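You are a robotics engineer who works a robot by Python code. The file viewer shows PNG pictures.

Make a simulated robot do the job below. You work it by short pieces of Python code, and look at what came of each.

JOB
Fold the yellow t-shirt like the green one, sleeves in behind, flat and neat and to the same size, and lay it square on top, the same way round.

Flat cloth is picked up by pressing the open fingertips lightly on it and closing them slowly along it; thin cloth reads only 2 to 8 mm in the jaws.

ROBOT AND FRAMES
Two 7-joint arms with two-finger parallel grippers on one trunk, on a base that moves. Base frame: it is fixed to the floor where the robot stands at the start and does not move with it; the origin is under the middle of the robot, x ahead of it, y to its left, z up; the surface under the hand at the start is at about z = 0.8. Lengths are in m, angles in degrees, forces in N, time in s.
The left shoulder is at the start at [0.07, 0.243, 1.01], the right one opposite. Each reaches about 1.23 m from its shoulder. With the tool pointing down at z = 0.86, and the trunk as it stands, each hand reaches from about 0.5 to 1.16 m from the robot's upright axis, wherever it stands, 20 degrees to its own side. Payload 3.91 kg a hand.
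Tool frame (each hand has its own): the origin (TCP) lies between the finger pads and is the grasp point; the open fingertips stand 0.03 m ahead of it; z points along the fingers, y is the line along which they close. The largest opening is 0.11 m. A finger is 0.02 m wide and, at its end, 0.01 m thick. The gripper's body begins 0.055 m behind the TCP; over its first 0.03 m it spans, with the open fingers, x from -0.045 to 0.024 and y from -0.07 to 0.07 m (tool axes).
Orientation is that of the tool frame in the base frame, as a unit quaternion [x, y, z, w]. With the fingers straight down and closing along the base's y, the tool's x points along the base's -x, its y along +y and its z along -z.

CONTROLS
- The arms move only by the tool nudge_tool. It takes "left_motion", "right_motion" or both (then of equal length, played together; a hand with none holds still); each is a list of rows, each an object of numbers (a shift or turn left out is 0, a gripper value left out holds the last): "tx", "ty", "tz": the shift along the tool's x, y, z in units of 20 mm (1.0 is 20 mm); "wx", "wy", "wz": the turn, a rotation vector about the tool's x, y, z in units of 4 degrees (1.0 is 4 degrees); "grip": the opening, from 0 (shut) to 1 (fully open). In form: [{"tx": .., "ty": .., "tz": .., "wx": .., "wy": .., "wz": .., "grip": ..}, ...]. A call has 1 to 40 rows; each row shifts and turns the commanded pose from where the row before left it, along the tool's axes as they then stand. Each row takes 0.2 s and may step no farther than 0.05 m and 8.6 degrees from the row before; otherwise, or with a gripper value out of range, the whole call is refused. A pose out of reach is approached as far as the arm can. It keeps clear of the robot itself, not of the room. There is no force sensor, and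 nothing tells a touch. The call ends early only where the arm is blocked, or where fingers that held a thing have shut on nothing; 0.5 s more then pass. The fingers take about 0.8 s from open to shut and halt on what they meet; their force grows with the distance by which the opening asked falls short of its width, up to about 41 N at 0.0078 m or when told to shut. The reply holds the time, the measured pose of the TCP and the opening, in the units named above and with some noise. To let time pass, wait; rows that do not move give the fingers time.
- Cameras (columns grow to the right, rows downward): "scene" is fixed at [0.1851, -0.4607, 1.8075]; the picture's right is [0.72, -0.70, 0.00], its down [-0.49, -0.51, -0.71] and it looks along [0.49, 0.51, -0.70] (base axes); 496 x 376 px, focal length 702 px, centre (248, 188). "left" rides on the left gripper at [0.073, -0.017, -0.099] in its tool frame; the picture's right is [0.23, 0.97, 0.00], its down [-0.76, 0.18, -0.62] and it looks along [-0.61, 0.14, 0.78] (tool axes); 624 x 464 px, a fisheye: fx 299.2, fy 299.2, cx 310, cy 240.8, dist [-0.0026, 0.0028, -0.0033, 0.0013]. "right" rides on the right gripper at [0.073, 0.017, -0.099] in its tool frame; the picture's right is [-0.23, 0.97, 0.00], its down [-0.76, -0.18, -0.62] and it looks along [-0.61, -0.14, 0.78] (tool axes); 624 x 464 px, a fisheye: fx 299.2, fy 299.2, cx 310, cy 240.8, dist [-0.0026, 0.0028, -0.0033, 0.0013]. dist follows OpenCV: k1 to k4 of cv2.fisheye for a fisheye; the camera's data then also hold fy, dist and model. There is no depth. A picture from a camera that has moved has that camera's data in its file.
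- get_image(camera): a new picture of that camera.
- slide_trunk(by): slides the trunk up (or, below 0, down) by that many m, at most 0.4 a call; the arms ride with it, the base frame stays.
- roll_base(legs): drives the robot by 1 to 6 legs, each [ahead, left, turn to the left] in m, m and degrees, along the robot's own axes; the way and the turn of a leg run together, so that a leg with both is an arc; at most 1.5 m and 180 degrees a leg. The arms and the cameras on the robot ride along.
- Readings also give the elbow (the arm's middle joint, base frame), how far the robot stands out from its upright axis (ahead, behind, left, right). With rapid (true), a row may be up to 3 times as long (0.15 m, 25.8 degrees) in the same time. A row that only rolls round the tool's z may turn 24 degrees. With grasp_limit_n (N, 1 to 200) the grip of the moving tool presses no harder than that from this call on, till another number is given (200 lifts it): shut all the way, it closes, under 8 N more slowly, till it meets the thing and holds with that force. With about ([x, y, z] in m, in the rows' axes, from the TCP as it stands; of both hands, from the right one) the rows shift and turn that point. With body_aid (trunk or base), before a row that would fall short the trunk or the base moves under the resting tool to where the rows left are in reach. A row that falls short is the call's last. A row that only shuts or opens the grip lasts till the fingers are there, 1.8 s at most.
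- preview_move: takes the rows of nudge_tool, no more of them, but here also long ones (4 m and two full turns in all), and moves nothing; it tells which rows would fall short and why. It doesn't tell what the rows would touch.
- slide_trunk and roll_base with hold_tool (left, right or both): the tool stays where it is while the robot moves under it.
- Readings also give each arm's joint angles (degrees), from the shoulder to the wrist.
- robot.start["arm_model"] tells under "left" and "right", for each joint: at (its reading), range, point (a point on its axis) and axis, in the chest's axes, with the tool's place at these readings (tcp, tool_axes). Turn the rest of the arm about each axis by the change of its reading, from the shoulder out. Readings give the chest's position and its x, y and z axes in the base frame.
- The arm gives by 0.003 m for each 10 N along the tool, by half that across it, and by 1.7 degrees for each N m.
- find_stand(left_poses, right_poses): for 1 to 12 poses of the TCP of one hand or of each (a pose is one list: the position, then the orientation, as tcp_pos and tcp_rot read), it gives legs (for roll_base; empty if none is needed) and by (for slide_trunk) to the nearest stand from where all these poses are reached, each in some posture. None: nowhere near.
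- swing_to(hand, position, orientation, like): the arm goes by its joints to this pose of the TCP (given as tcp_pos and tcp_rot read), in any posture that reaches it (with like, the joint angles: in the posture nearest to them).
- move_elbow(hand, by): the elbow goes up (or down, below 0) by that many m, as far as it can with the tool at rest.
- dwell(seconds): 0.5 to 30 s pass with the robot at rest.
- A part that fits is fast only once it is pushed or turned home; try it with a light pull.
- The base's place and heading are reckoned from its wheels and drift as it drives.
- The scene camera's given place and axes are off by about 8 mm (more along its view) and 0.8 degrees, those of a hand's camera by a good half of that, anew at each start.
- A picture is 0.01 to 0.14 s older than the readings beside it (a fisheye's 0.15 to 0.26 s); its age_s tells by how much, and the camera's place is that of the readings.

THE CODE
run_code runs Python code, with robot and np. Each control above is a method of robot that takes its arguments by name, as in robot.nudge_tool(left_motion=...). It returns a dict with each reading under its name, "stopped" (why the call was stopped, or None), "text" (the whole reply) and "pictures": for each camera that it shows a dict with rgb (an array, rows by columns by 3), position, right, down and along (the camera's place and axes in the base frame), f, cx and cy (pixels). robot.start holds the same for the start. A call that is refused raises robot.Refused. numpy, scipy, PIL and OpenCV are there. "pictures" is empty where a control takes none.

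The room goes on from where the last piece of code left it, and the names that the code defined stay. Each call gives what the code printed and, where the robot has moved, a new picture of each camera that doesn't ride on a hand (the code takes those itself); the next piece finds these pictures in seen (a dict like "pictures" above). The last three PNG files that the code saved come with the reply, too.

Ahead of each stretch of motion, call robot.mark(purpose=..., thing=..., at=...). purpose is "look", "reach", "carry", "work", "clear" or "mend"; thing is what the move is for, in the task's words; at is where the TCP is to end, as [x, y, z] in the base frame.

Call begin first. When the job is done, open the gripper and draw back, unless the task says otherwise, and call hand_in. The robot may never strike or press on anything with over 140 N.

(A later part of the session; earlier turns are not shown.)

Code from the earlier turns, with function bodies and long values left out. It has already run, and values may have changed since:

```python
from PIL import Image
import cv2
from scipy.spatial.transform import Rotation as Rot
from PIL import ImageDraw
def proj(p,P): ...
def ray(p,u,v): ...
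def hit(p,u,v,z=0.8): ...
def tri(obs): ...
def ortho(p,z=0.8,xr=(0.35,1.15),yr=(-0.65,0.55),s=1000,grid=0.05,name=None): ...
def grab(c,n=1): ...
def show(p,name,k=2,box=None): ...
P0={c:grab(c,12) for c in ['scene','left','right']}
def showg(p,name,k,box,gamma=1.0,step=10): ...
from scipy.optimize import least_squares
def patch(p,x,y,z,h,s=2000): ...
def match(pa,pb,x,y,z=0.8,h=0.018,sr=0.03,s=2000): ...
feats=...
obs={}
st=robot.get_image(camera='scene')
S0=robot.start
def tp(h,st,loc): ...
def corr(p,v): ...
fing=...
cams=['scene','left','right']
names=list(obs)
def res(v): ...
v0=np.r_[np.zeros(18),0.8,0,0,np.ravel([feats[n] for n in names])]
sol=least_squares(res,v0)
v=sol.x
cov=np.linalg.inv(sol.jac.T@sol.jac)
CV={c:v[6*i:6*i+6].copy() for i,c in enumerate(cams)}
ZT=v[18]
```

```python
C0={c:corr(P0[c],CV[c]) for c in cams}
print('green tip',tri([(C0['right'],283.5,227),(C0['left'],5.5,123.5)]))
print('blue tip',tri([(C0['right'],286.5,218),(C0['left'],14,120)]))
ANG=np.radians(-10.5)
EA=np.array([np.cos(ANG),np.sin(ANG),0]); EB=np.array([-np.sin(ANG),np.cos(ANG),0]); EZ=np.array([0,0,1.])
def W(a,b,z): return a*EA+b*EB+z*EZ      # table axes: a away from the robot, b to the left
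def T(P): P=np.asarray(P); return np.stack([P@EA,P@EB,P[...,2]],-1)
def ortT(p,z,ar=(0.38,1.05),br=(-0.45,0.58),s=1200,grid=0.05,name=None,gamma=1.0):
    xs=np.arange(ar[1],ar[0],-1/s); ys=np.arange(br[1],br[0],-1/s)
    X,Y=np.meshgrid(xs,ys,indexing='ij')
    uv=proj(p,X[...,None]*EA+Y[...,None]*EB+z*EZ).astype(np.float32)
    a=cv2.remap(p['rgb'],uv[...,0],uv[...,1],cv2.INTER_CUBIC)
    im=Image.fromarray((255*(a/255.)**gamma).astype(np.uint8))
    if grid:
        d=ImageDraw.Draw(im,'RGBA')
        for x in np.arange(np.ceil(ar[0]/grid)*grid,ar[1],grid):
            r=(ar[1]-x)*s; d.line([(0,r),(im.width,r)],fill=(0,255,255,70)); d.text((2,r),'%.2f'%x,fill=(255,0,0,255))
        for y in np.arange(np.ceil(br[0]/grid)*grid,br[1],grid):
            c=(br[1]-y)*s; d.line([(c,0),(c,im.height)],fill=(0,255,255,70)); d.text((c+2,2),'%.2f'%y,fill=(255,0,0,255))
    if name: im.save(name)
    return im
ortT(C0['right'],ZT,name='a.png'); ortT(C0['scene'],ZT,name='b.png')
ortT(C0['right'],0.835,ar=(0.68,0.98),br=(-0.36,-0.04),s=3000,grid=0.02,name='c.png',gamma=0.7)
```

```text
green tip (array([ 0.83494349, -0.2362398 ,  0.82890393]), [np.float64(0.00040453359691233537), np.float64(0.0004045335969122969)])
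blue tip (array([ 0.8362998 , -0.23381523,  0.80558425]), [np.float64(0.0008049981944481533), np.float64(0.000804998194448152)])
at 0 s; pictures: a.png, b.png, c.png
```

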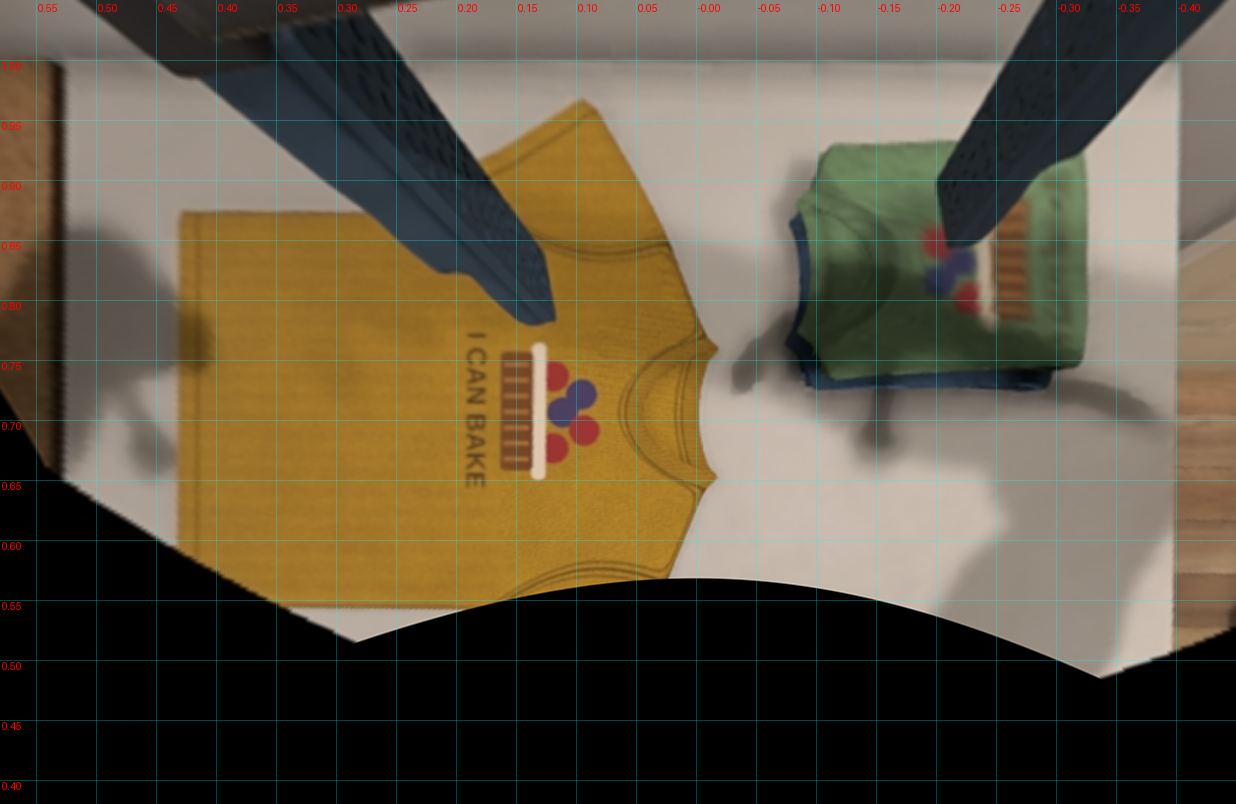

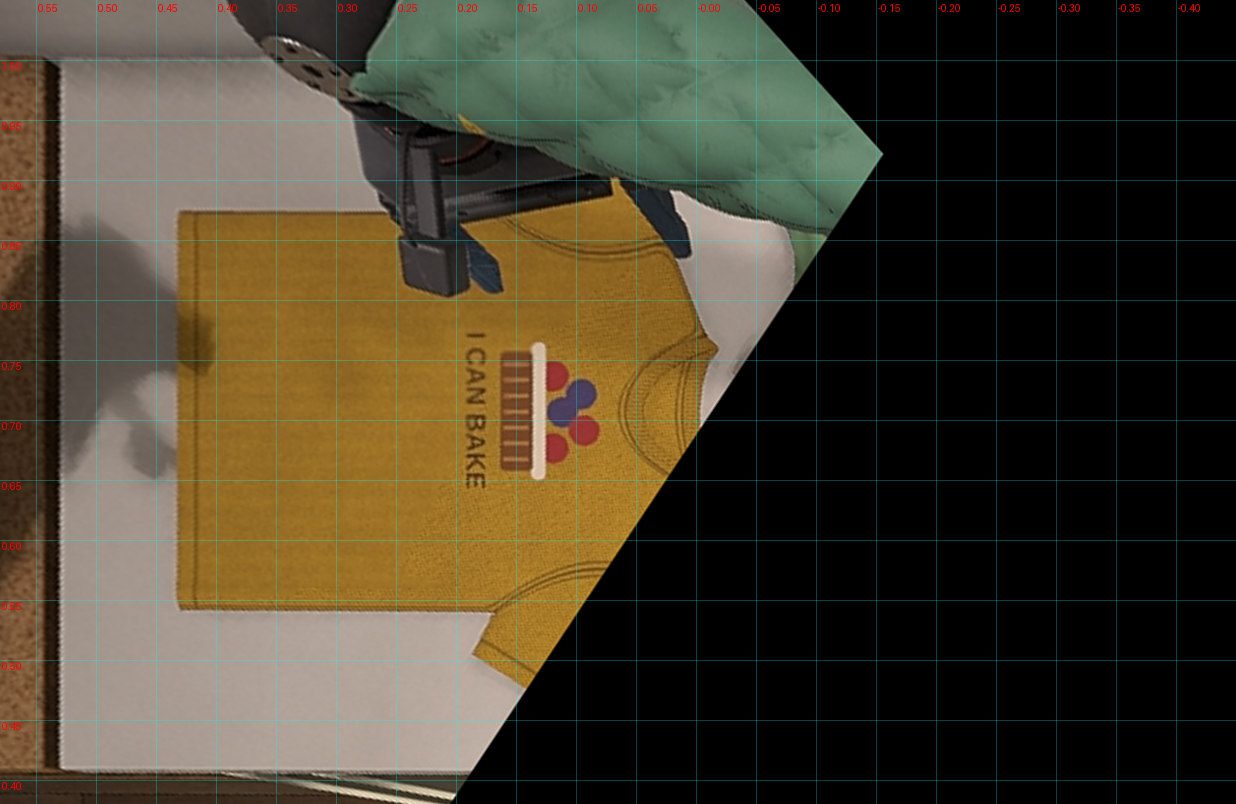

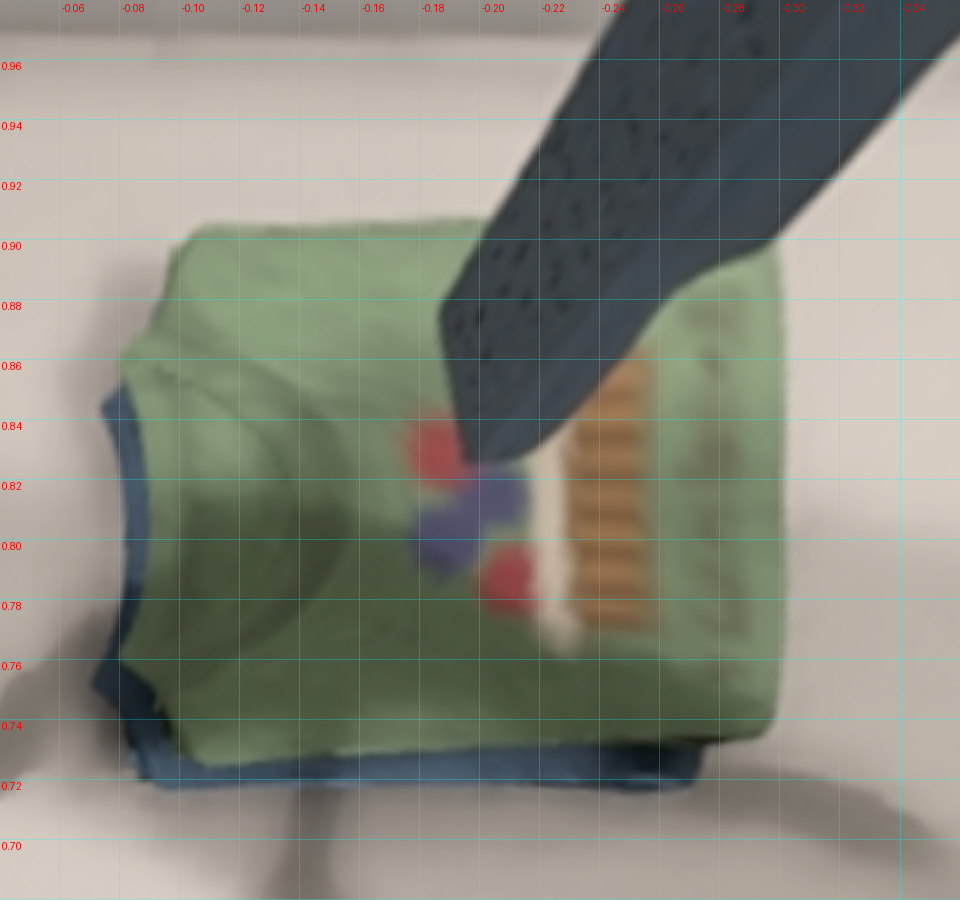

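```python
import time
from scipy.interpolate import PchipInterpolator, CubicSpline
RT=Rot.from_euler('z',ANG)
def ori(psi,la=0,lb=0):
    # psi: heading of tool x in table axes; la/lb: fingers lean toward +a / +b
    R0=Rot.from_euler('z',psi-180,degrees=True)*Rot.from_quat([0,1,0,0])
    return RT*Rot.from_euler('y',-la,degrees=True)*Rot.from_euler('x',lb,degrees=True)*R0
def pose(k):
    # k = fingertip a,b,z, psi, la, lb, opening(m)
    R=ori(*k[3:6]); return W(*k[:3])-R.apply([0,0,0.03]),R
KEY={}
for h in ['left','right']:
    f=T(tp(h,S0,(0,0,0.03))); KEY[h]=np.array([*f,190.5,0,0,0.11])
def rows_of(k0,ks):
    p,R=pose(k0); out=[]; g=k0[6]
    for k in ks:
        q,Q=pose(k); t=R.inv().apply(q-p)/0.02; w=np.degrees((R.inv()*Q).as_rotvec())/4
        r=dict(zip(['tx','ty','tz','wx','wy','wz'],[float(x) for x in np.r_[t,w]]))
        if abs(k[6]-g)>1e-9: r['grip']=float(np.clip(k[6]/0.11,0,1)); g=k[6]
        out.append(r); p,R=q,Q
    return out
def ease(n,e=0.25):
    t=(np.arange(n)+0.5)/n; v=np.minimum(1,np.minimum(t,1-t)/e); v=np.sin(v*np.pi/2); return np.cumsum(v)/v.sum()
def spline(keys,n,ts=None,e=0.25):
    keys=np.array(keys,float)
    if ts is None: ts=np.linspace(0,1,len(keys))
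    ts=np.array(ts,float); ts=ts/ts[-1]
    return list(PchipInterpolator(ts,keys)(np.clip(ease(n,e),0,1)))
def report(r):
    print('stopped',r['stopped'],'t',r['time'])
    for h in ['left','right']:
        p,R=pose(KEY[h]); Q=Rot.from_quat(r[h+'_tcp_rot'])
        print(h,'tip',T(tp(h,r,(0,0,0.03))).round(4),'err mm',(T(np.array(r[h+'_tcp_pos'])-p)*1000).round(1),'rot',np.degrees((R.inv()*Q).as_rotvec()).round(1),'grip',r[h+'_grip_width'],'elbow',r[h+'_elbow'],'q',r[h+'_joint angles'])
def go(L=None,R=None,**kw):
    global LAST
    a={}
    if L is not None: a['left_motion']=rows_of(KEY['left'],L)
    if R is not None: a['right_motion']=rows_of(KEY['right'],R)
    r=robot.nudge_tool(**a,**kw)
    if L is not None: KEY['left']=np.array(L[-1],float)
    if R is not None: KEY['right']=np.array(R[-1],float)
    LAST=r; report(r)
    if r['stopped']: print(r['text'])
    return r
def prev(L=None,R=None):
    a={}
    if L is not None: a['left_motion']=rows_of(KEY['left'],L)
    if R is not None: a['right_motion']=rows_of(KEY['right'],R)
    r=robot.preview_move(**a); print(r['text']); return r
def seq1(b):
    return [[0.798,b,0.88,90,0,0,0.045],[0.798,b,0.802,90,0,0,0.045],[0.85,b,1.0,90,5,0,0.045],[0.91,b,1.16,90,20,0,0.045],[0.75,b,0.98,90,35,0,0.045],[0.58,b,0.815,90,45,0,0.045],[0.54,b,0.86,90,45,0,0.045],[0.7,b,0.98,90,10,0,0.045]]
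r=prev(seq1(0.412),seq1(0.035)); print(r.keys())
# wall and box
print(T(hit(C0['scene'],280,127,ZT)))
showg(P0['scene'],'a.png',4,(0,0,300,220),0.7)
showg(P0['left'],'b.png',3,(240,0,624,400),0.7,step=20)
```

```text
right hand would fall short: row 7 (row 7: joint 4 at its end (1 is at the shoulder); short by 0.038 m and 0.0 degrees; another posture of the arm reaches the last pose; with body_aid the robot looks for a place from which the rows are in reach)
dict_keys(['stopped', 'text', 'right hand would fall short', 'pictures'])
[0.99626438 0.53264184 0.80486453]
at 0 s; pictures: scene, a.png, b.png
```

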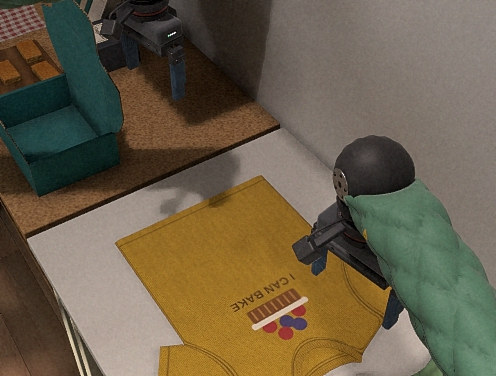

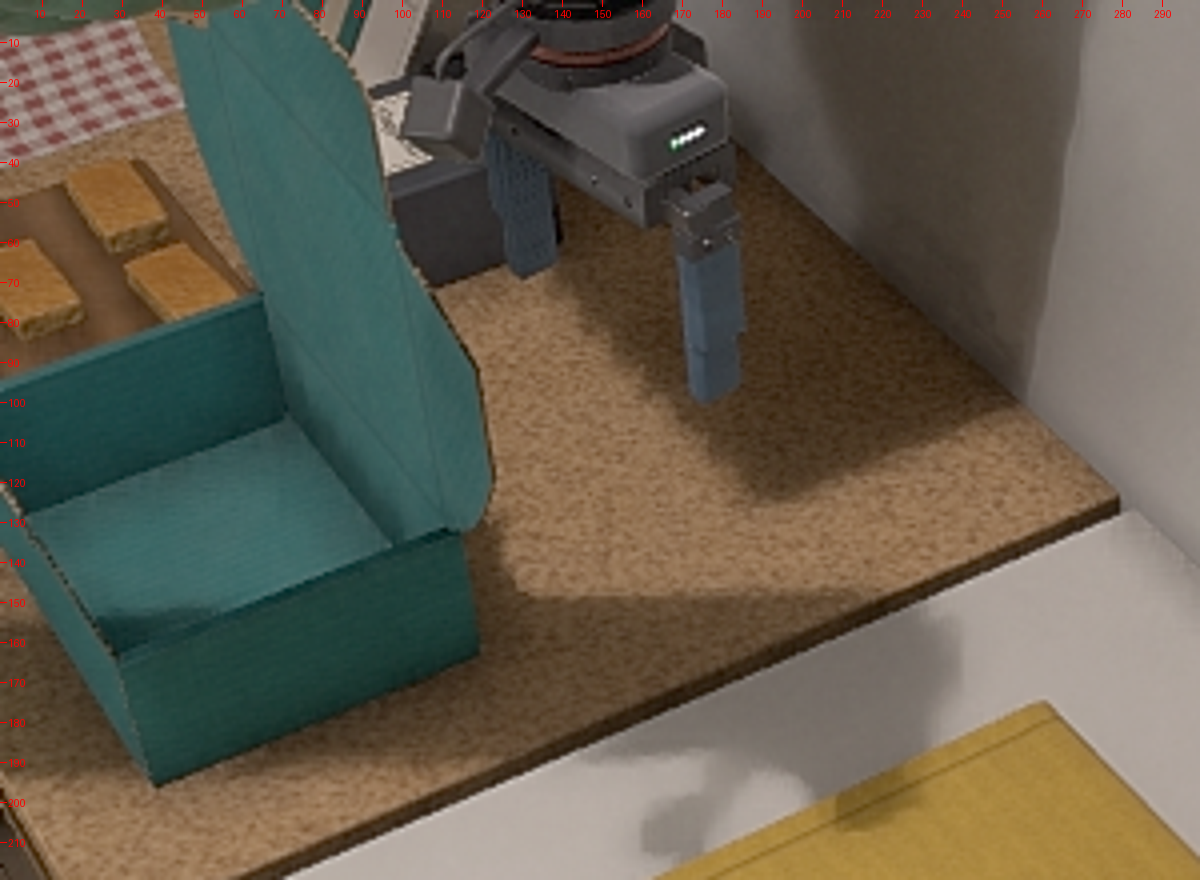

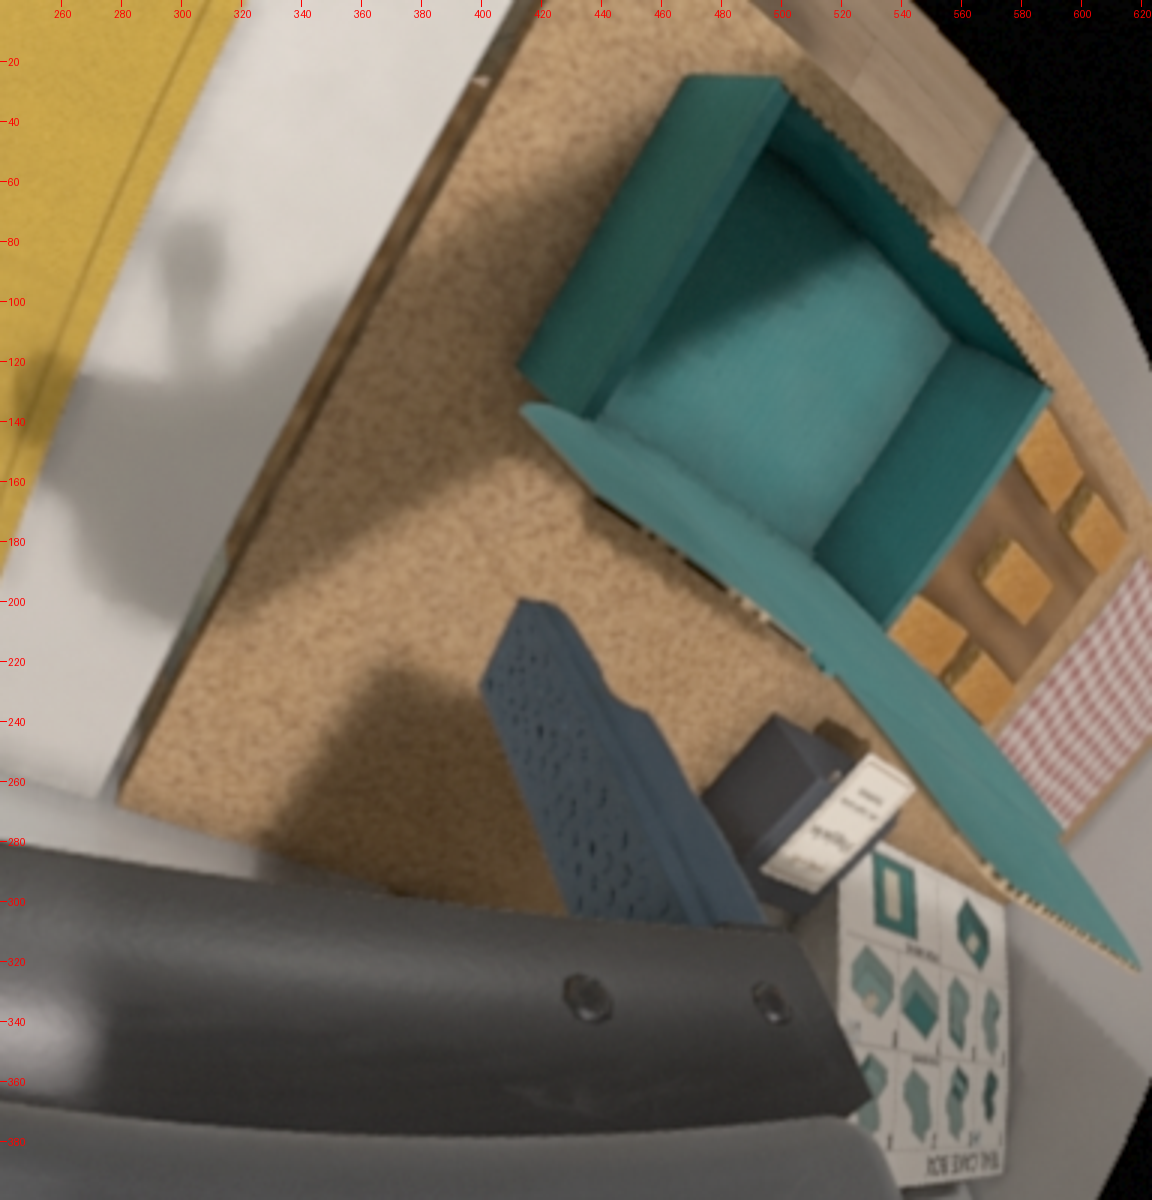

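```python
for n,a,b in [('front top',(30,164),(499,26)),('back top',(111,132),(436,139)),('back bottom',(119,163),(412,123)),('back left top',(65,73),(536,207)),('lid tl',(42,6),(594,277))]:
    X,e=tri([(C0['scene'],*a),(C0['left'],*b)]); print(n,T(X).round(3),np.round(e,4))
# silhouette of lid: match outline rays
sc=[(121,130),(123,115),(119,91),(108,71),(97,52),(94,35),(88,15),(75,2)]
lf=[(413,136),(425,151),(438,165),(465,182),(490,202),(515,222),(540,252),(568,288),(595,308),(619,322)]
lfi=np.array([np.interp(np.linspace(0,9,200),np.arange(10),np.array(lf)[:,i]) for i in range(2)]).T
for a in sc:
    rs=[tri([(C0['scene'],*a),(C0['left'],*b)]) for b in lfi]; i=np.argmin([r[1][0] for r in rs]); print(a,lfi[i].round(),T(rs[i][0]).round(3),round(rs[i][1][0],4))
AM=S0['arm_model']
def fk(h,q,ch=None):
    ch=ch or S0; m=AM[h]; R=Rot.identity(); t=np.zeros(3); pts=[]
    for i in range(7):
        p=np.array(m['point'][i]); pts.append(R.apply(p)+t)
        Ri=Rot.from_rotvec(np.array(m['axis'][i])*np.radians(q[i]-m['at'][i]))
        t=R.apply(p-Ri.apply(p))+t; R=R*Ri
    A=np.array(ch['chest axes']).T; c=np.array(ch['chest position'])
    return [A@p+c for p in pts], A@(R.apply(m['tcp'])+t)+c, Rot.from_matrix(A@R.as_matrix()@np.array(m['tool_axes']).T)
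def ik(h,k,q0,ch=None,dz=0):
    p,R=pose(k); p=p-[0,0,dz]
    def f(q):
        _,a,B=fk(h,q,ch); return np.r_[(a-p)*1000,np.degrees((R.inv()*B).as_rotvec())*5,(q-q0)*0.02]
    rg=np.array(AM[h]['range']); s=least_squares(f,np.clip(q0,rg[:,0]+.1,rg[:,1]-.1),bounds=(rg[:,0],rg[:,1])); return s.x,np.linalg.norm(s.fun[:3])
for h,b in [('left',0.412),('right',0.035)]:
    q=np.array(S0[h+'_joint angles'])
    for k in seq1(b):
        q,e=ik(h,k,q); pts,_,_=fk(h,q); print(h,q.round(),round(e,1),'elbow',T(pts[3]).round(2),'wrist',T(pts[5]).round(2))
```

```text
front top [0.473 0.624 0.891] [0.0001 0.0001]
back top [0.645 0.632 0.884] [0.0002 0.0002]
back bottom [0.651 0.631 0.797] [0.0002 0.0002]
back left top [0.64  0.841 0.907] [0.0011 0.0011]
lid tl [0.647 0.916 1.031] [0.002 0.002]
(121, 130) [427. 153.] [0.669 0.636 0.875] 0.0
(123, 115) [413. 136.] [0.645 0.557 0.977] 0.0015
(119, 91) [428. 154.] [0.641 0.544 1.043] 0.0
(108, 71) [478. 193.] [0.644 0.588 1.059] 0.0
(97, 52) [520. 228.] [0.646 0.636 1.072] 0.0003
(94, 35) [544. 257.] [0.644 0.63  1.111] 0.0001
(88, 15) [580. 297.] [0.64  0.629 1.153] 0.0001
(75, 2) [595. 308.] [0.645 0.701 1.142] 0.0001
left [ 109.   42. -109.   89.  104.  -85.  -57.] 0.0 elbow [0.36 0.66 1.14] wrist [0.8  0.41 1.1 ]
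left [ 105.   42. -111.   90.  101.  -80.  -56.] 0.0 elbow [0.37 0.66 1.1 ] wrist [0.8  0.41 1.02]
left [ 114.   38. -105.   79.  106.  -89.  -61.] 0.0 elbow [0.38 0.62 1.18] wrist [0.83 0.41 1.22]
left [ 120.   33. -102.   69.  103.  -85.  -65.] 0.0 elbow [0.38 0.59 1.24] wrist [0.83 0.41 1.37]
left [ 114.   57. -103.  113.   79.  -67.  -41.] 0.0 elbow [0.24 0.73 1.14] wrist [0.62 0.41 1.16]
left [ 102.   75. -109.  139.   45.  -60.  -23.] 0.0 elbow [0.1  0.79 1.03] wrist [0.42 0.41 0.97]
left [ 106.   79. -107.  144.   52.  -63.  -26.] 0.0 elbow [0.06 0.79 1.04] wrist [0.38 0.41 1.02]
left [111.  54. -97. 106.  98. -89. -48.] 0.0 elbow [0.27 0.72 1.13] wrist [0.66 0.41 1.2 ]
right [ 109.   35. -106.   98.  -76.   83.  -19.] 0.0 elbow [ 0.6  -0.42  1.15] wrist [0.8  0.03 1.1 ]
right [ 104.   35. -108.   99.  -80.   79.  -18.] 0.0 elbow [ 0.61 -0.42  1.11] wrist [0.8  0.03 1.02]
right [ 114.   33. -103.   89.  -74.   89.  -25.] 0.0 elbow [ 0.59 -0.4   1.2 ] wrist [0.83 0.03 1.22]
right [ 122.   29. -102.   80.  -80.   89.  -31.] 0.0 elbow [ 0.57 -0.38  1.27] wrist [0.83 0.03 1.37]
right [ 118.   39. -105.  119. -105.   82.    1.] 0.0 elbow [ 0.56 -0.46  1.21] wrist [0.62 0.03 1.16]
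right [ 106.   33. -112.  142. -130.   95.   33.] 0.0 elbow [ 0.61 -0.4   1.13] wrist [0.42 0.03 0.97]
right [  94.   33.  -93.  144. -126.  110.   26.] 13.2 elbow [ 0.63 -0.4   1.04] wrist [0.4  0.05 1.02]
right [ 94.  38. -73. 113. -90. 106.  -5.] 0.0 elbow [ 0.61 -0.44  1.05] wrist [0.66 0.03 1.2 ]
at 0 s; pictures: none, as the robot has not moved
```

```python
LID=np.array([W(0.645,b,z) for b,z in [(0.63,0.88),(0.57,0.92),(0.557,0.95),(0.548,0.98),(0.543,1.01),(0.544,1.043),(0.588,1.06),(0.63,1.075),(0.63,1.11),(0.63,1.153),(0.7,1.15),(0.8,1.15)]])
def segd(P,a,b):
    t=np.clip((P-a)@(b-a)/((b-a)@(b-a)),0,1); return np.linalg.norm(P-a-t[...,None]*(b-a),axis=-1)
def lidclear(el,wr): return segd(LID,np.array(el),np.array(wr)).min()
def ik_el(h,k,q0,ez,dz=0,ch=None):
    p,R=pose(k); p=p-[0,0,dz]
    def f(q):
        pts,a,B=fk(h,q,ch); return np.r_[(a-p)*1000,np.degrees((R.inv()*B).as_rotvec())*5,(pts[3][2]+dz-ez)*200,(q-q0)*0.002]
    rg=np.array(AM[h]['range']); s=least_squares(f,np.clip(q0,rg[:,0]+.1,rg[:,1]-.1),bounds=(rg[:,0],rg[:,1])); return s.x,np.linalg.norm(s.fun[:3])
def run(h,q,ks,dz=0,ch=None,k0=None):
    k0=KEY[h] if k0 is None else k0
    for k in ks:
        for t in np.linspace(0,1,7)[1:]: q,e=ik(h,np.array(k0)*(1-t)+np.array(k)*t,q,ch,dz)
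        k0=k; pts,_,_=fk(h,q,ch); el,wr=pts[3]+[0,0,dz],pts[5]+[0,0,dz]
        print(h,q.round(),round(e,1),'el',T(el).round(2),'wr',T(wr).round(2),'lid',round(lidclear(el,wr),3))
    return q
def seq1(b,sh=-0.04):
    return [[0.798,b,0.88,90,0,0,0.045],[0.798,b,0.802,90,0,0,0.045],[0.84,b+sh/2,1.0,90,5,0,0.045],[0.90,b+sh,1.16,90,20,0,0.045],[0.74,b+sh,0.98,90,35,0,0.045],[0.565,b+sh,0.815,90,45,0,0.045],[0.535,b+sh,0.85,90,45,0,0.045],[0.7,b+sh,0.98,90,10,0,0.045]]
for dz,ez in [(0.2,1.50),(0.2,1.56)]:
    q,e=ik_el('left',KEY['left'],np.array(S0['left_joint angles']),ez,dz); print(dz,ez,q.round(),e)
    run('left',q,seq1(0.412),dz)
q,e=ik('right',KEY['right'],np.array(S0['right_joint angles']),dz=0.2); print(q.round())
run('right',q,seq1(0.035),0.2)
```

```text
0.2 1.5 [ 139.   43. -147.  105.  121.  -66.   38.] 3.209607139605297e-05
left [ 109.   35. -133.   88.  109.  -60.  -58.] 0.0 el [0.41 0.61 1.34] wr [0.8  0.41 1.1 ] lid 0.14
left [ 104.   33. -134.   86.  107.  -55.  -58.] 0.0 el [0.43 0.6  1.3 ] wr [0.8  0.41 1.02] lid 0.102
left [ 116.   34. -130.   87.  111.  -64.  -59.] 0.0 el [0.4  0.6  1.39] wr [0.82 0.39 1.22] lid 0.204
left [ 123.   32. -126.   84.  109.  -61.  -57.] 0.0 el [0.38 0.58 1.45] wr [0.82 0.37 1.37] lid 0.3
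left [ 121.   47. -135.  118.   62.  -45.  -17.] 0.0 el [0.3  0.69 1.38] wr [0.61 0.37 1.16] lid 0.207
left [  99.   61. -135.  135.   11.  -55.    8.] 0.0 el [0.22 0.76 1.23] wr [0.41 0.37 0.97] lid 0.287
left [ 102.   65. -136.  140.   13.  -57.    5.] 0.0 el [0.18 0.77 1.24] wr [0.38 0.37 1.01] lid 0.314
left [ 118.   46. -128.  111.   95.  -61.  -41.] 0.0 el [0.31 0.68 1.38] wr [0.66 0.37 1.2 ] lid 0.212
0.2 1.56 [ 139.   42. -147.  105.  121.  -66.   38.] 1.4384469977518646
left [ 109.   35. -133.   88.  109.  -60.  -58.] 0.0 el [0.41 0.61 1.34] wr [0.8  0.41 1.1 ] lid 0.14
left [ 104.   33. -134.   86.  107.  -55.  -58.] 0.0 el [0.43 0.6  1.3 ] wr [0.8  0.41 1.02] lid 0.102
left [ 116.   33. -130.   87.  112.  -64.  -59.] 0.0 el [0.4  0.6  1.39] wr [0.82 0.39 1.22] lid 0.204
left [ 123.   32. -126.   84.  109.  -61.  -57.] 0.0 el [0.38 0.58 1.45] wr [0.82 0.37 1.37] lid 0.3
left [ 121.   47. -135.  118.   62.  -45.  -17.] 0.0 el [0.3  0.69 1.39] wr [0.61 0.37 1.16] lid 0.207
left [  99.   61. -136.  135.   11.  -55.    8.] 0.0 el [0.22 0.76 1.23] wr [0.41 0.37 0.97] lid 0.287
left [ 103.   65. -137.  140.   13.  -57.    5.] 0.0 el [0.18 0.77 1.24] wr [0.38 0.37 1.01] lid 0.314
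left [ 118.   46. -129.  111.   95.  -61.  -41.] 0.0 el [0.31 0.68 1.38] wr [0.66 0.37 1.2 ] lid 0.212
[ 103.   47. -100.  116.  -82.   86. -112.]
right [  93.   35. -106.   98.  -89.   75.  -17.] 0.0 el [ 0.62 -0.42  1.22] wr [0.8  0.03 1.1 ] lid 0.535
right [  88.   34. -108.   95.  -93.   71.  -17.] 0.0 el [ 0.62 -0.4   1.19] wr [0.8  0.03 1.02] lid 0.531
right [ 100.   37. -103.   97.  -87.   80.  -20.] 0.0 el [ 0.61 -0.43  1.28] wr [0.82 0.01 1.22] lid 0.585
right [ 110.   38. -101.   94.  -93.   82.  -23.] 0.0 el [ 0.59 -0.45  1.35] wr [ 0.82 -0.01  1.37] lid 0.662
right [ 101.   43. -109.  125. -125.   79.    9.] 0.0 el [ 0.58 -0.49  1.28] wr [ 0.61 -0.01  1.16] lid 0.562
right [  84.   36. -121.  138. -158.   96.   34.] 0.0 el [ 0.61 -0.43  1.15] wr [ 0.41 -0.01  0.97] lid 0.598
right [  85.   35. -119.  143. -155.  101.   35.] 0.0 el [ 0.62 -0.42  1.16] wr [ 0.38 -0.01  1.01] lid 0.609
right [  98.   44. -100.  119.  -98.   82.   -4.] 0.0 el [ 0.58 -0.5   1.26] wr [ 0.66 -0.01  1.2 ] lid 0.57
at 0 s; pictures: none, as the robot has not moved
```

```python
def run(h,q,ks,dz=0,ch=None,k0=None,pr=True):
    k0=KEY[h] if k0 is None else k0; out=[]
    for k in ks:
        for t in np.linspace(0,1,7)[1:]: q,e=ik(h,np.array(k0)*(1-t)+np.array(k)*t,q,ch,dz)
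        k0=k; pts,_,_=fk(h,q,ch); pts=[p+[0,0,dz] for p in pts]; el,wr=pts[3],pts[5]; out.append(pts)
        if pr: print(h,q.round(),round(e,1),'el',T(el).round(2),'wr',T(wr).round(2),'lid',round(lidclear(pts[4],wr),3))
    return q,out
def armgap(pl,pr):
    A=np.concatenate([np.linspace(pl[i],pl[i+1],15) for i in (3,4,5)]); B=np.concatenate([np.linspace(pr[i],pr[i+1],15) for i in (3,4,5)])
    return np.linalg.norm(A[:,None]-B[None],axis=-1).min()
dz=0.3
ql,e=ik('left',KEY['left'],np.array(S0['left_joint angles']),dz=dz); print(ql.round(),T(fk('left',ql)[0][3])+[0,0,dz])
qr,e=ik('right',KEY['right'],np.array(S0['right_joint angles']),dz=dz); print(qr.round())
run('left',ql,seq1(0.412)[:2],dz)
ql,e=ik_el('left',KEY['left'],ql,1.52,dz); print(ql.round(),e)
g=0.04
L=seq1(0.412)+[[0.79,0.37,0.802,90,0,0,g],[0.72,0.37,0.88,90,20,0,g],[0.67,0.37,0.82,90,45,0,g],[0.62,0.3,0.95,130,10,0,g], [0.57,-0.02,0.802,180,0,0,g],[0.57,0.18,1.0,180,0,-10,g],[0.57,0.38,0.83,180,0,-30,g],[0.57,0.17,0.802,180,0,0,g],[0.75,-0.07,1.06,180,15,10,g],[0.75,-0.29,0.84,180,20,40,g]]
R=seq1(0.035)+[[0.88,0.08,0.802,90,0,0,g],[0.72,0.08,0.96,90,20,0,g],[0.58,0.08,0.82,90,45,0,g],[0.65,0.02,0.95,50,10,0,g], [0.70,-0.02,0.802,0,0,0,g],[0.70,0.18,1.0,0,0,-10,g],[0.70,0.38,0.83,0,0,-30,g],[0.70,0.17,0.802,0,0,0,g],[0.88,-0.07,1.06,0,0,10,g],[0.88,-0.29,0.84,0,5,40,g]]
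_,ol=run('left',ql,L,dz); _,orr=run('right',qr,R,dz)
print([round(armgap(a,b),3) for a,b in zip(ol,orr)])
```

```text
[ 113.   55. -119.  106.  100.  -77.   47.] [0.26186387 0.72458879 1.42645769]
[  97.   46. -104.  116.  -89.   80. -111.]
left [  93.   38. -118.   85.   95.  -64.  -55.] 0.0 el [0.41 0.64 1.31] wr [0.8  0.41 1.1 ] lid 0.111
left [  87.   36. -119.   81.   93.  -60.  -56.] 0.0 el [0.42 0.62 1.27] wr [0.8  0.41 1.02] lid 0.086
[ 127.   47. -140.  106.  110.  -65.   43.] 1.6147584610188014e-05
left [ 100.   35. -130.   85.  103.  -57.  -57.] 0.0 el [0.42 0.61 1.36] wr [0.8  0.41 1.1 ] lid 0.134
left [  94.   32. -131.   81.  101.  -53.  -57.] 0.0 el [0.44 0.6  1.32] wr [0.8  0.41 1.02] lid 0.108
left [ 107.   34. -127.   86.  104.  -60.  -56.] 0.0 el [0.42 0.61 1.42] wr [0.82 0.39 1.22] lid 0.207
left [ 115.   34. -124.   86.  100.  -57.  -53.] 0.0 el [0.4  0.6  1.49] wr [0.82 0.37 1.37] lid 0.31
left [ 107.   49. -129.  115.   50.  -46.  -13.] 0.0 el [0.32 0.7  1.4 ] wr [0.61 0.37 1.16] lid 0.205
left [  83.   59. -129.  128.    1.  -54.   11.] 0.0 el [0.23 0.75 1.25] wr [0.41 0.37 0.97] lid 0.281
left [  85.   63. -130.  133.    2.  -56.    8.] 0.0 el [0.2  0.76 1.26] wr [0.38 0.37 1.01] lid 0.309
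left [ 107.   46. -126.  110.   85.  -58.  -37.] 0.0 el [0.33 0.69 1.41] wr [0.66 0.37 1.2 ] lid 0.203
left [  91.   33. -124.   83.   95.  -56.  -52.] 0.0 el [0.44 0.6  1.3 ] wr [0.79 0.37 1.02] lid 0.115
left [  98.   46. -126.  108.   65.  -49.  -26.] 0.0 el [0.35 0.68 1.34] wr [0.64 0.37 1.09] lid 0.152
left [  80.   54. -119.  117.   11.  -50.    3.] 0.0 el [0.27 0.73 1.23] wr [0.51 0.37 0.98] lid 0.199
left [  93.   50. -111.  121.   72.  -69.   15.] 0.0 el [0.32 0.7  1.32] wr [0.58 0.3  1.17] lid 0.229
left [  74.   16. -105.  108.   68.  -77.   86.] 0.0 el [0.5  0.46 1.15] wr [ 0.57 -0.02  1.02] lid 0.262
left [ 85.  44. -95. 124.  85. -75.  69.] 0.0 el [0.36 0.67 1.27] wr [0.57 0.22 1.22] lid 0.234
left [ 68.  64. -95. 109. 100. -54.  25.] 0.0 el [0.19 0.76 1.2 ] wr [0.57 0.49 1.02] lid 0.092
left [  72.   37. -103.  115.   66.  -75.   73.] 0.0 el [0.4  0.62 1.16] wr [0.57 0.17 1.02] lid 0.193
left [ 89.   6. -94.  95.  73. -93.  79.] 0.0 el [0.55 0.37 1.3 ] wr [ 0.69 -0.11  1.27] lid 0.407
left [  60.  -23.  -90.   58.   29. -112.   72.] 45.3 el [0.48 0.09 1.07] wr [ 0.67 -0.38  1.01] lid 0.604
right [  84.   34. -105.   94.  -96.   72.  -17.] 0.0 el [ 0.62 -0.41  1.25] wr [0.8  0.03 1.1 ] lid 0.535
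right [  80.   32. -107.   90.  -99.   68.  -18.] 0.0 el [ 0.62 -0.39  1.21] wr [0.8  0.03 1.02] lid 0.531
right [  92.   37. -102.   96.  -94.   77.  -19.] 0.0 el [ 0.61 -0.43  1.32] wr [0.82 0.01 1.22] lid 0.585
right [ 101.   39. -100.   97. -100.   79.  -20.] 0.0 el [ 0.6  -0.45  1.39] wr [ 0.82 -0.01  1.37] lid 0.662
right [  90.   43. -109.  122. -136.   78.   10.] 0.0 el [ 0.59 -0.48  1.3 ] wr [ 0.61 -0.01  1.16] lid 0.562
right [  83.   29. -133.  131. -164.   91.   44.] 0.0 el [ 0.63 -0.37  1.23] wr [ 0.41 -0.01  0.97] lid 0.598
right [  84.   29. -132.  136. -162.   96.   44.] 0.0 el [ 0.63 -0.37  1.24] wr [ 0.38 -0.01  1.01] lid 0.609
right [ 101.   41. -116.  118. -102.   69.    0.] 0.0 el [ 0.59 -0.47  1.37] wr [ 0.66 -0.01  1.2 ] lid 0.57
right [  84.   22. -113.   74.  -89.   64.  -27.] 0.0 el [ 0.64 -0.3   1.24] wr [0.88 0.08 1.02] lid 0.519
right [  98.   31. -116.  114. -114.   70.   11.] 0.0 el [ 0.63 -0.38  1.36] wr [0.64 0.08 1.17] lid 0.48
right [  83.   21. -128.  125. -157.   92.   43.] 0.0 el [ 0.64 -0.3   1.22] wr [0.42 0.08 0.98] lid 0.514
right [  89.   41. -106.  121. -110.   77.   45.] 0.0 el [ 0.6  -0.47  1.29] wr [0.61 0.02 1.17] lid 0.54
right [  75.   41. -104.  106. -108.   71.   80.] 0.0 el [ 0.58 -0.47  1.19] wr [ 0.7  -0.02  1.02] lid 0.566
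right [ 88.  20. -97.  98. -93.  92.  89.] 0.0 el [ 0.65 -0.28  1.29] wr [0.7  0.22 1.22] lid 0.373
right [  77.  -15. -108.   51.  -96.  100.   79.] 0.0 el [0.57 0.04 1.19] wr [0.7  0.49 1.02] lid 0.077
right [  76.   22. -103.   94. -105.   73.   86.] 0.0 el [ 0.63 -0.3   1.18] wr [0.7  0.17 1.02] lid 0.377
right [ 88.  46. -91.  92. -86.  79.  56.] 0.0 el [ 0.58 -0.51  1.3 ] wr [ 0.88 -0.11  1.28] lid 0.732
right [ 60.  63. -81.  82. -60.  53.   8.] 0.0 el [ 0.44 -0.64  1.18] wr [ 0.87 -0.43  1.01] lid 0.999
[np.float64(0.377), np.float64(0.377), np.float64(0.377), np.float64(0.377), np.float64(0.377), np.float64(0.377), np.float64(0.377), np.float64(0.377), np.float64(0.304), np.float64(0.292), np.float64(0.297), np.float64(0.282), np.float64(0.128), np.float64(0.13), np.float64(0.128), np.float64(0.13), np.float64(0.156), np.float64(0.155)]
at 0 s; pictures: none, as the robot has not moved
```

```python
robot.mark(purpose='reach',thing='yellow t-shirt',at=[float(x) for x in pose([0.798,0.412,0.802,90,0,0,0])[0]])
r=robot.slide_trunk(by=0.22,hold_tool='both'); report(r); print(r['chest position'],r['chest axes'])
r=robot.move_elbow(hand='left',by=float(1.50-r['left_elbow'][2])); report(r); LAST=r
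print(r['text'])
prev(seq1(0.412,-0.035),seq1(0.035,-0.035));
```

```text
stopped None t 3.7
left tip [0.676 0.466 1.097] err mm [ 0.1  0.8 -0.7] rot [0.1 0.1 0. ] grip 0.11 elbow [0.37, 0.67, 1.374] q [118.9, 55.6, -116.9, 106.7, 104.3, -83.0, 46.6]
right tip [ 0.6946 -0.0341  1.0463] err mm [-0.1 -0.2 -0.9] rot [0.1 0.1 0. ] grip 0.11 elbow [0.456, -0.614, 1.309] q [102.9, 47.1, -100.3, 117.7, -83.0, 85.2, -110.5]
[0.0115, 0.0011, 1.2267] [[1.0, 0.0, -0.0094], [0.0, 1.0, -0.0009], [0.0094, 0.0009, 1.0]]
stopped None t 5.2
left tip [0.6759 0.4644 1.0979] err mm [-0.  -0.9  0.2] rot [0.  0.1 0. ] grip 0.11 elbow [0.36, 0.61, 1.503] q [137.6, 45.1, -144.7, 106.8, 117.4, -66.8, 40.4]
right tip [ 0.6946 -0.0351  1.0467] err mm [-0.1 -1.3 -0.5] rot [0.  0.1 0. ] grip 0.11 elbow [0.456, -0.6139, 1.311] q [102.8, 47.1, -100.4, 117.7, -83.2, 85.0, -110.4]
time: 5.2
left_tcp_pos: [0.7493, 0.3334, 1.1279]
left_tcp_rot: [0.0, 1.0, 0.0, -0.001]
left_grip_width: 0.11
left_joint angles: [137.6, 45.1, -144.7, 106.8, 117.4, -66.8, 40.4]
left_elbow: [0.36, 0.61, 1.503]
right_tcp_pos: [0.6766, -0.1611, 1.0767]
right_tcp_rot: [0.0, 1.0, 0.0, -0.001]
right_grip_width: 0.11
right_joint angles: [102.8, 47.1, -100.4, 117.7, -83.2, 85.0, -110.4]
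right_elbow: [0.456, -0.6139, 1.311]
trunk travel left (down, up): [-0.675, 0.265]
robot x, y, heading: [0.0012, -0.0013, 0.1]
stands out: [0.82, 0.27, 0.71, 0.7]
chest position: [0.0111, -0.0001, 1.2295]
chest axes: [[1.0, 0.0001, -0.0091], [-0.0001, 1.0, 0.0001], [0.0091, -0.0001, 1.0]]
every row is in reach
at 5 s; pictures: scene
```

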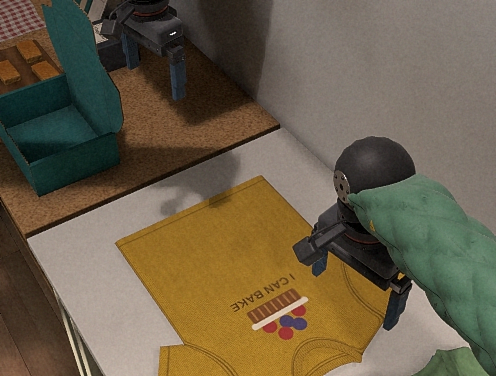

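```python
def shot(n=4,cs=cams):
    return {c:grab(c,n) for c in cs}
def cal(P): return {c:corr(P[c],CV[c]) for c in P}
P1=shot(6); S1=LAST
robot.mark(purpose='reach',thing='yellow t-shirt, far fold line at hem and shoulder',at=[float(x) for x in pose([0.798,0.412,0.802,90,0,0,0])[0]])
L=spline([KEY['left'],[0.775,0.42,1.02,120,0,0,0.065],[0.798,0.411,0.91,90,0,0,0.044]],18,[0,0.6,1])
R=spline([KEY['right'],[0.77,0.02,0.99,120,0,0,0.065],[0.798,0.036,0.91,90,0,0,0.044]],18,[0,0.6,1])
r=go(L,R); S2=r
print('lid',lidclear(r['left_elbow'],tp('left',r,(0,0,-0.19))))
time.sleep(0.3); P2=shot(6)
show(P2['left'],'a.png'); show(P2['right'],'b.png'); show(P2['scene'],'c.png')
```

```text
stopped None t 10.2
left tip [0.7968 0.4103 0.9121] err mm [-1.2 -0.8  2.1] rot [0.  0.3 0.1] grip 0.043 elbow [0.494, 0.572, 1.3071] q [102.7, 40.9, -118.5, 91.3, 99.0, -69.8, -53.9]
right tip [0.7965 0.0342 0.9113] err mm [-1.4 -1.8  1.3] rot [ 0.2 -0.1 -0.1] grip 0.043 elbow [0.529, -0.529, 1.261] q [95.3, 35.7, -106.7, 100.1, -88.5, 75.7, -16.0]
lid 0.1302310232533354
at 10 s; pictures: scene, a.png, b.png, c.png
```

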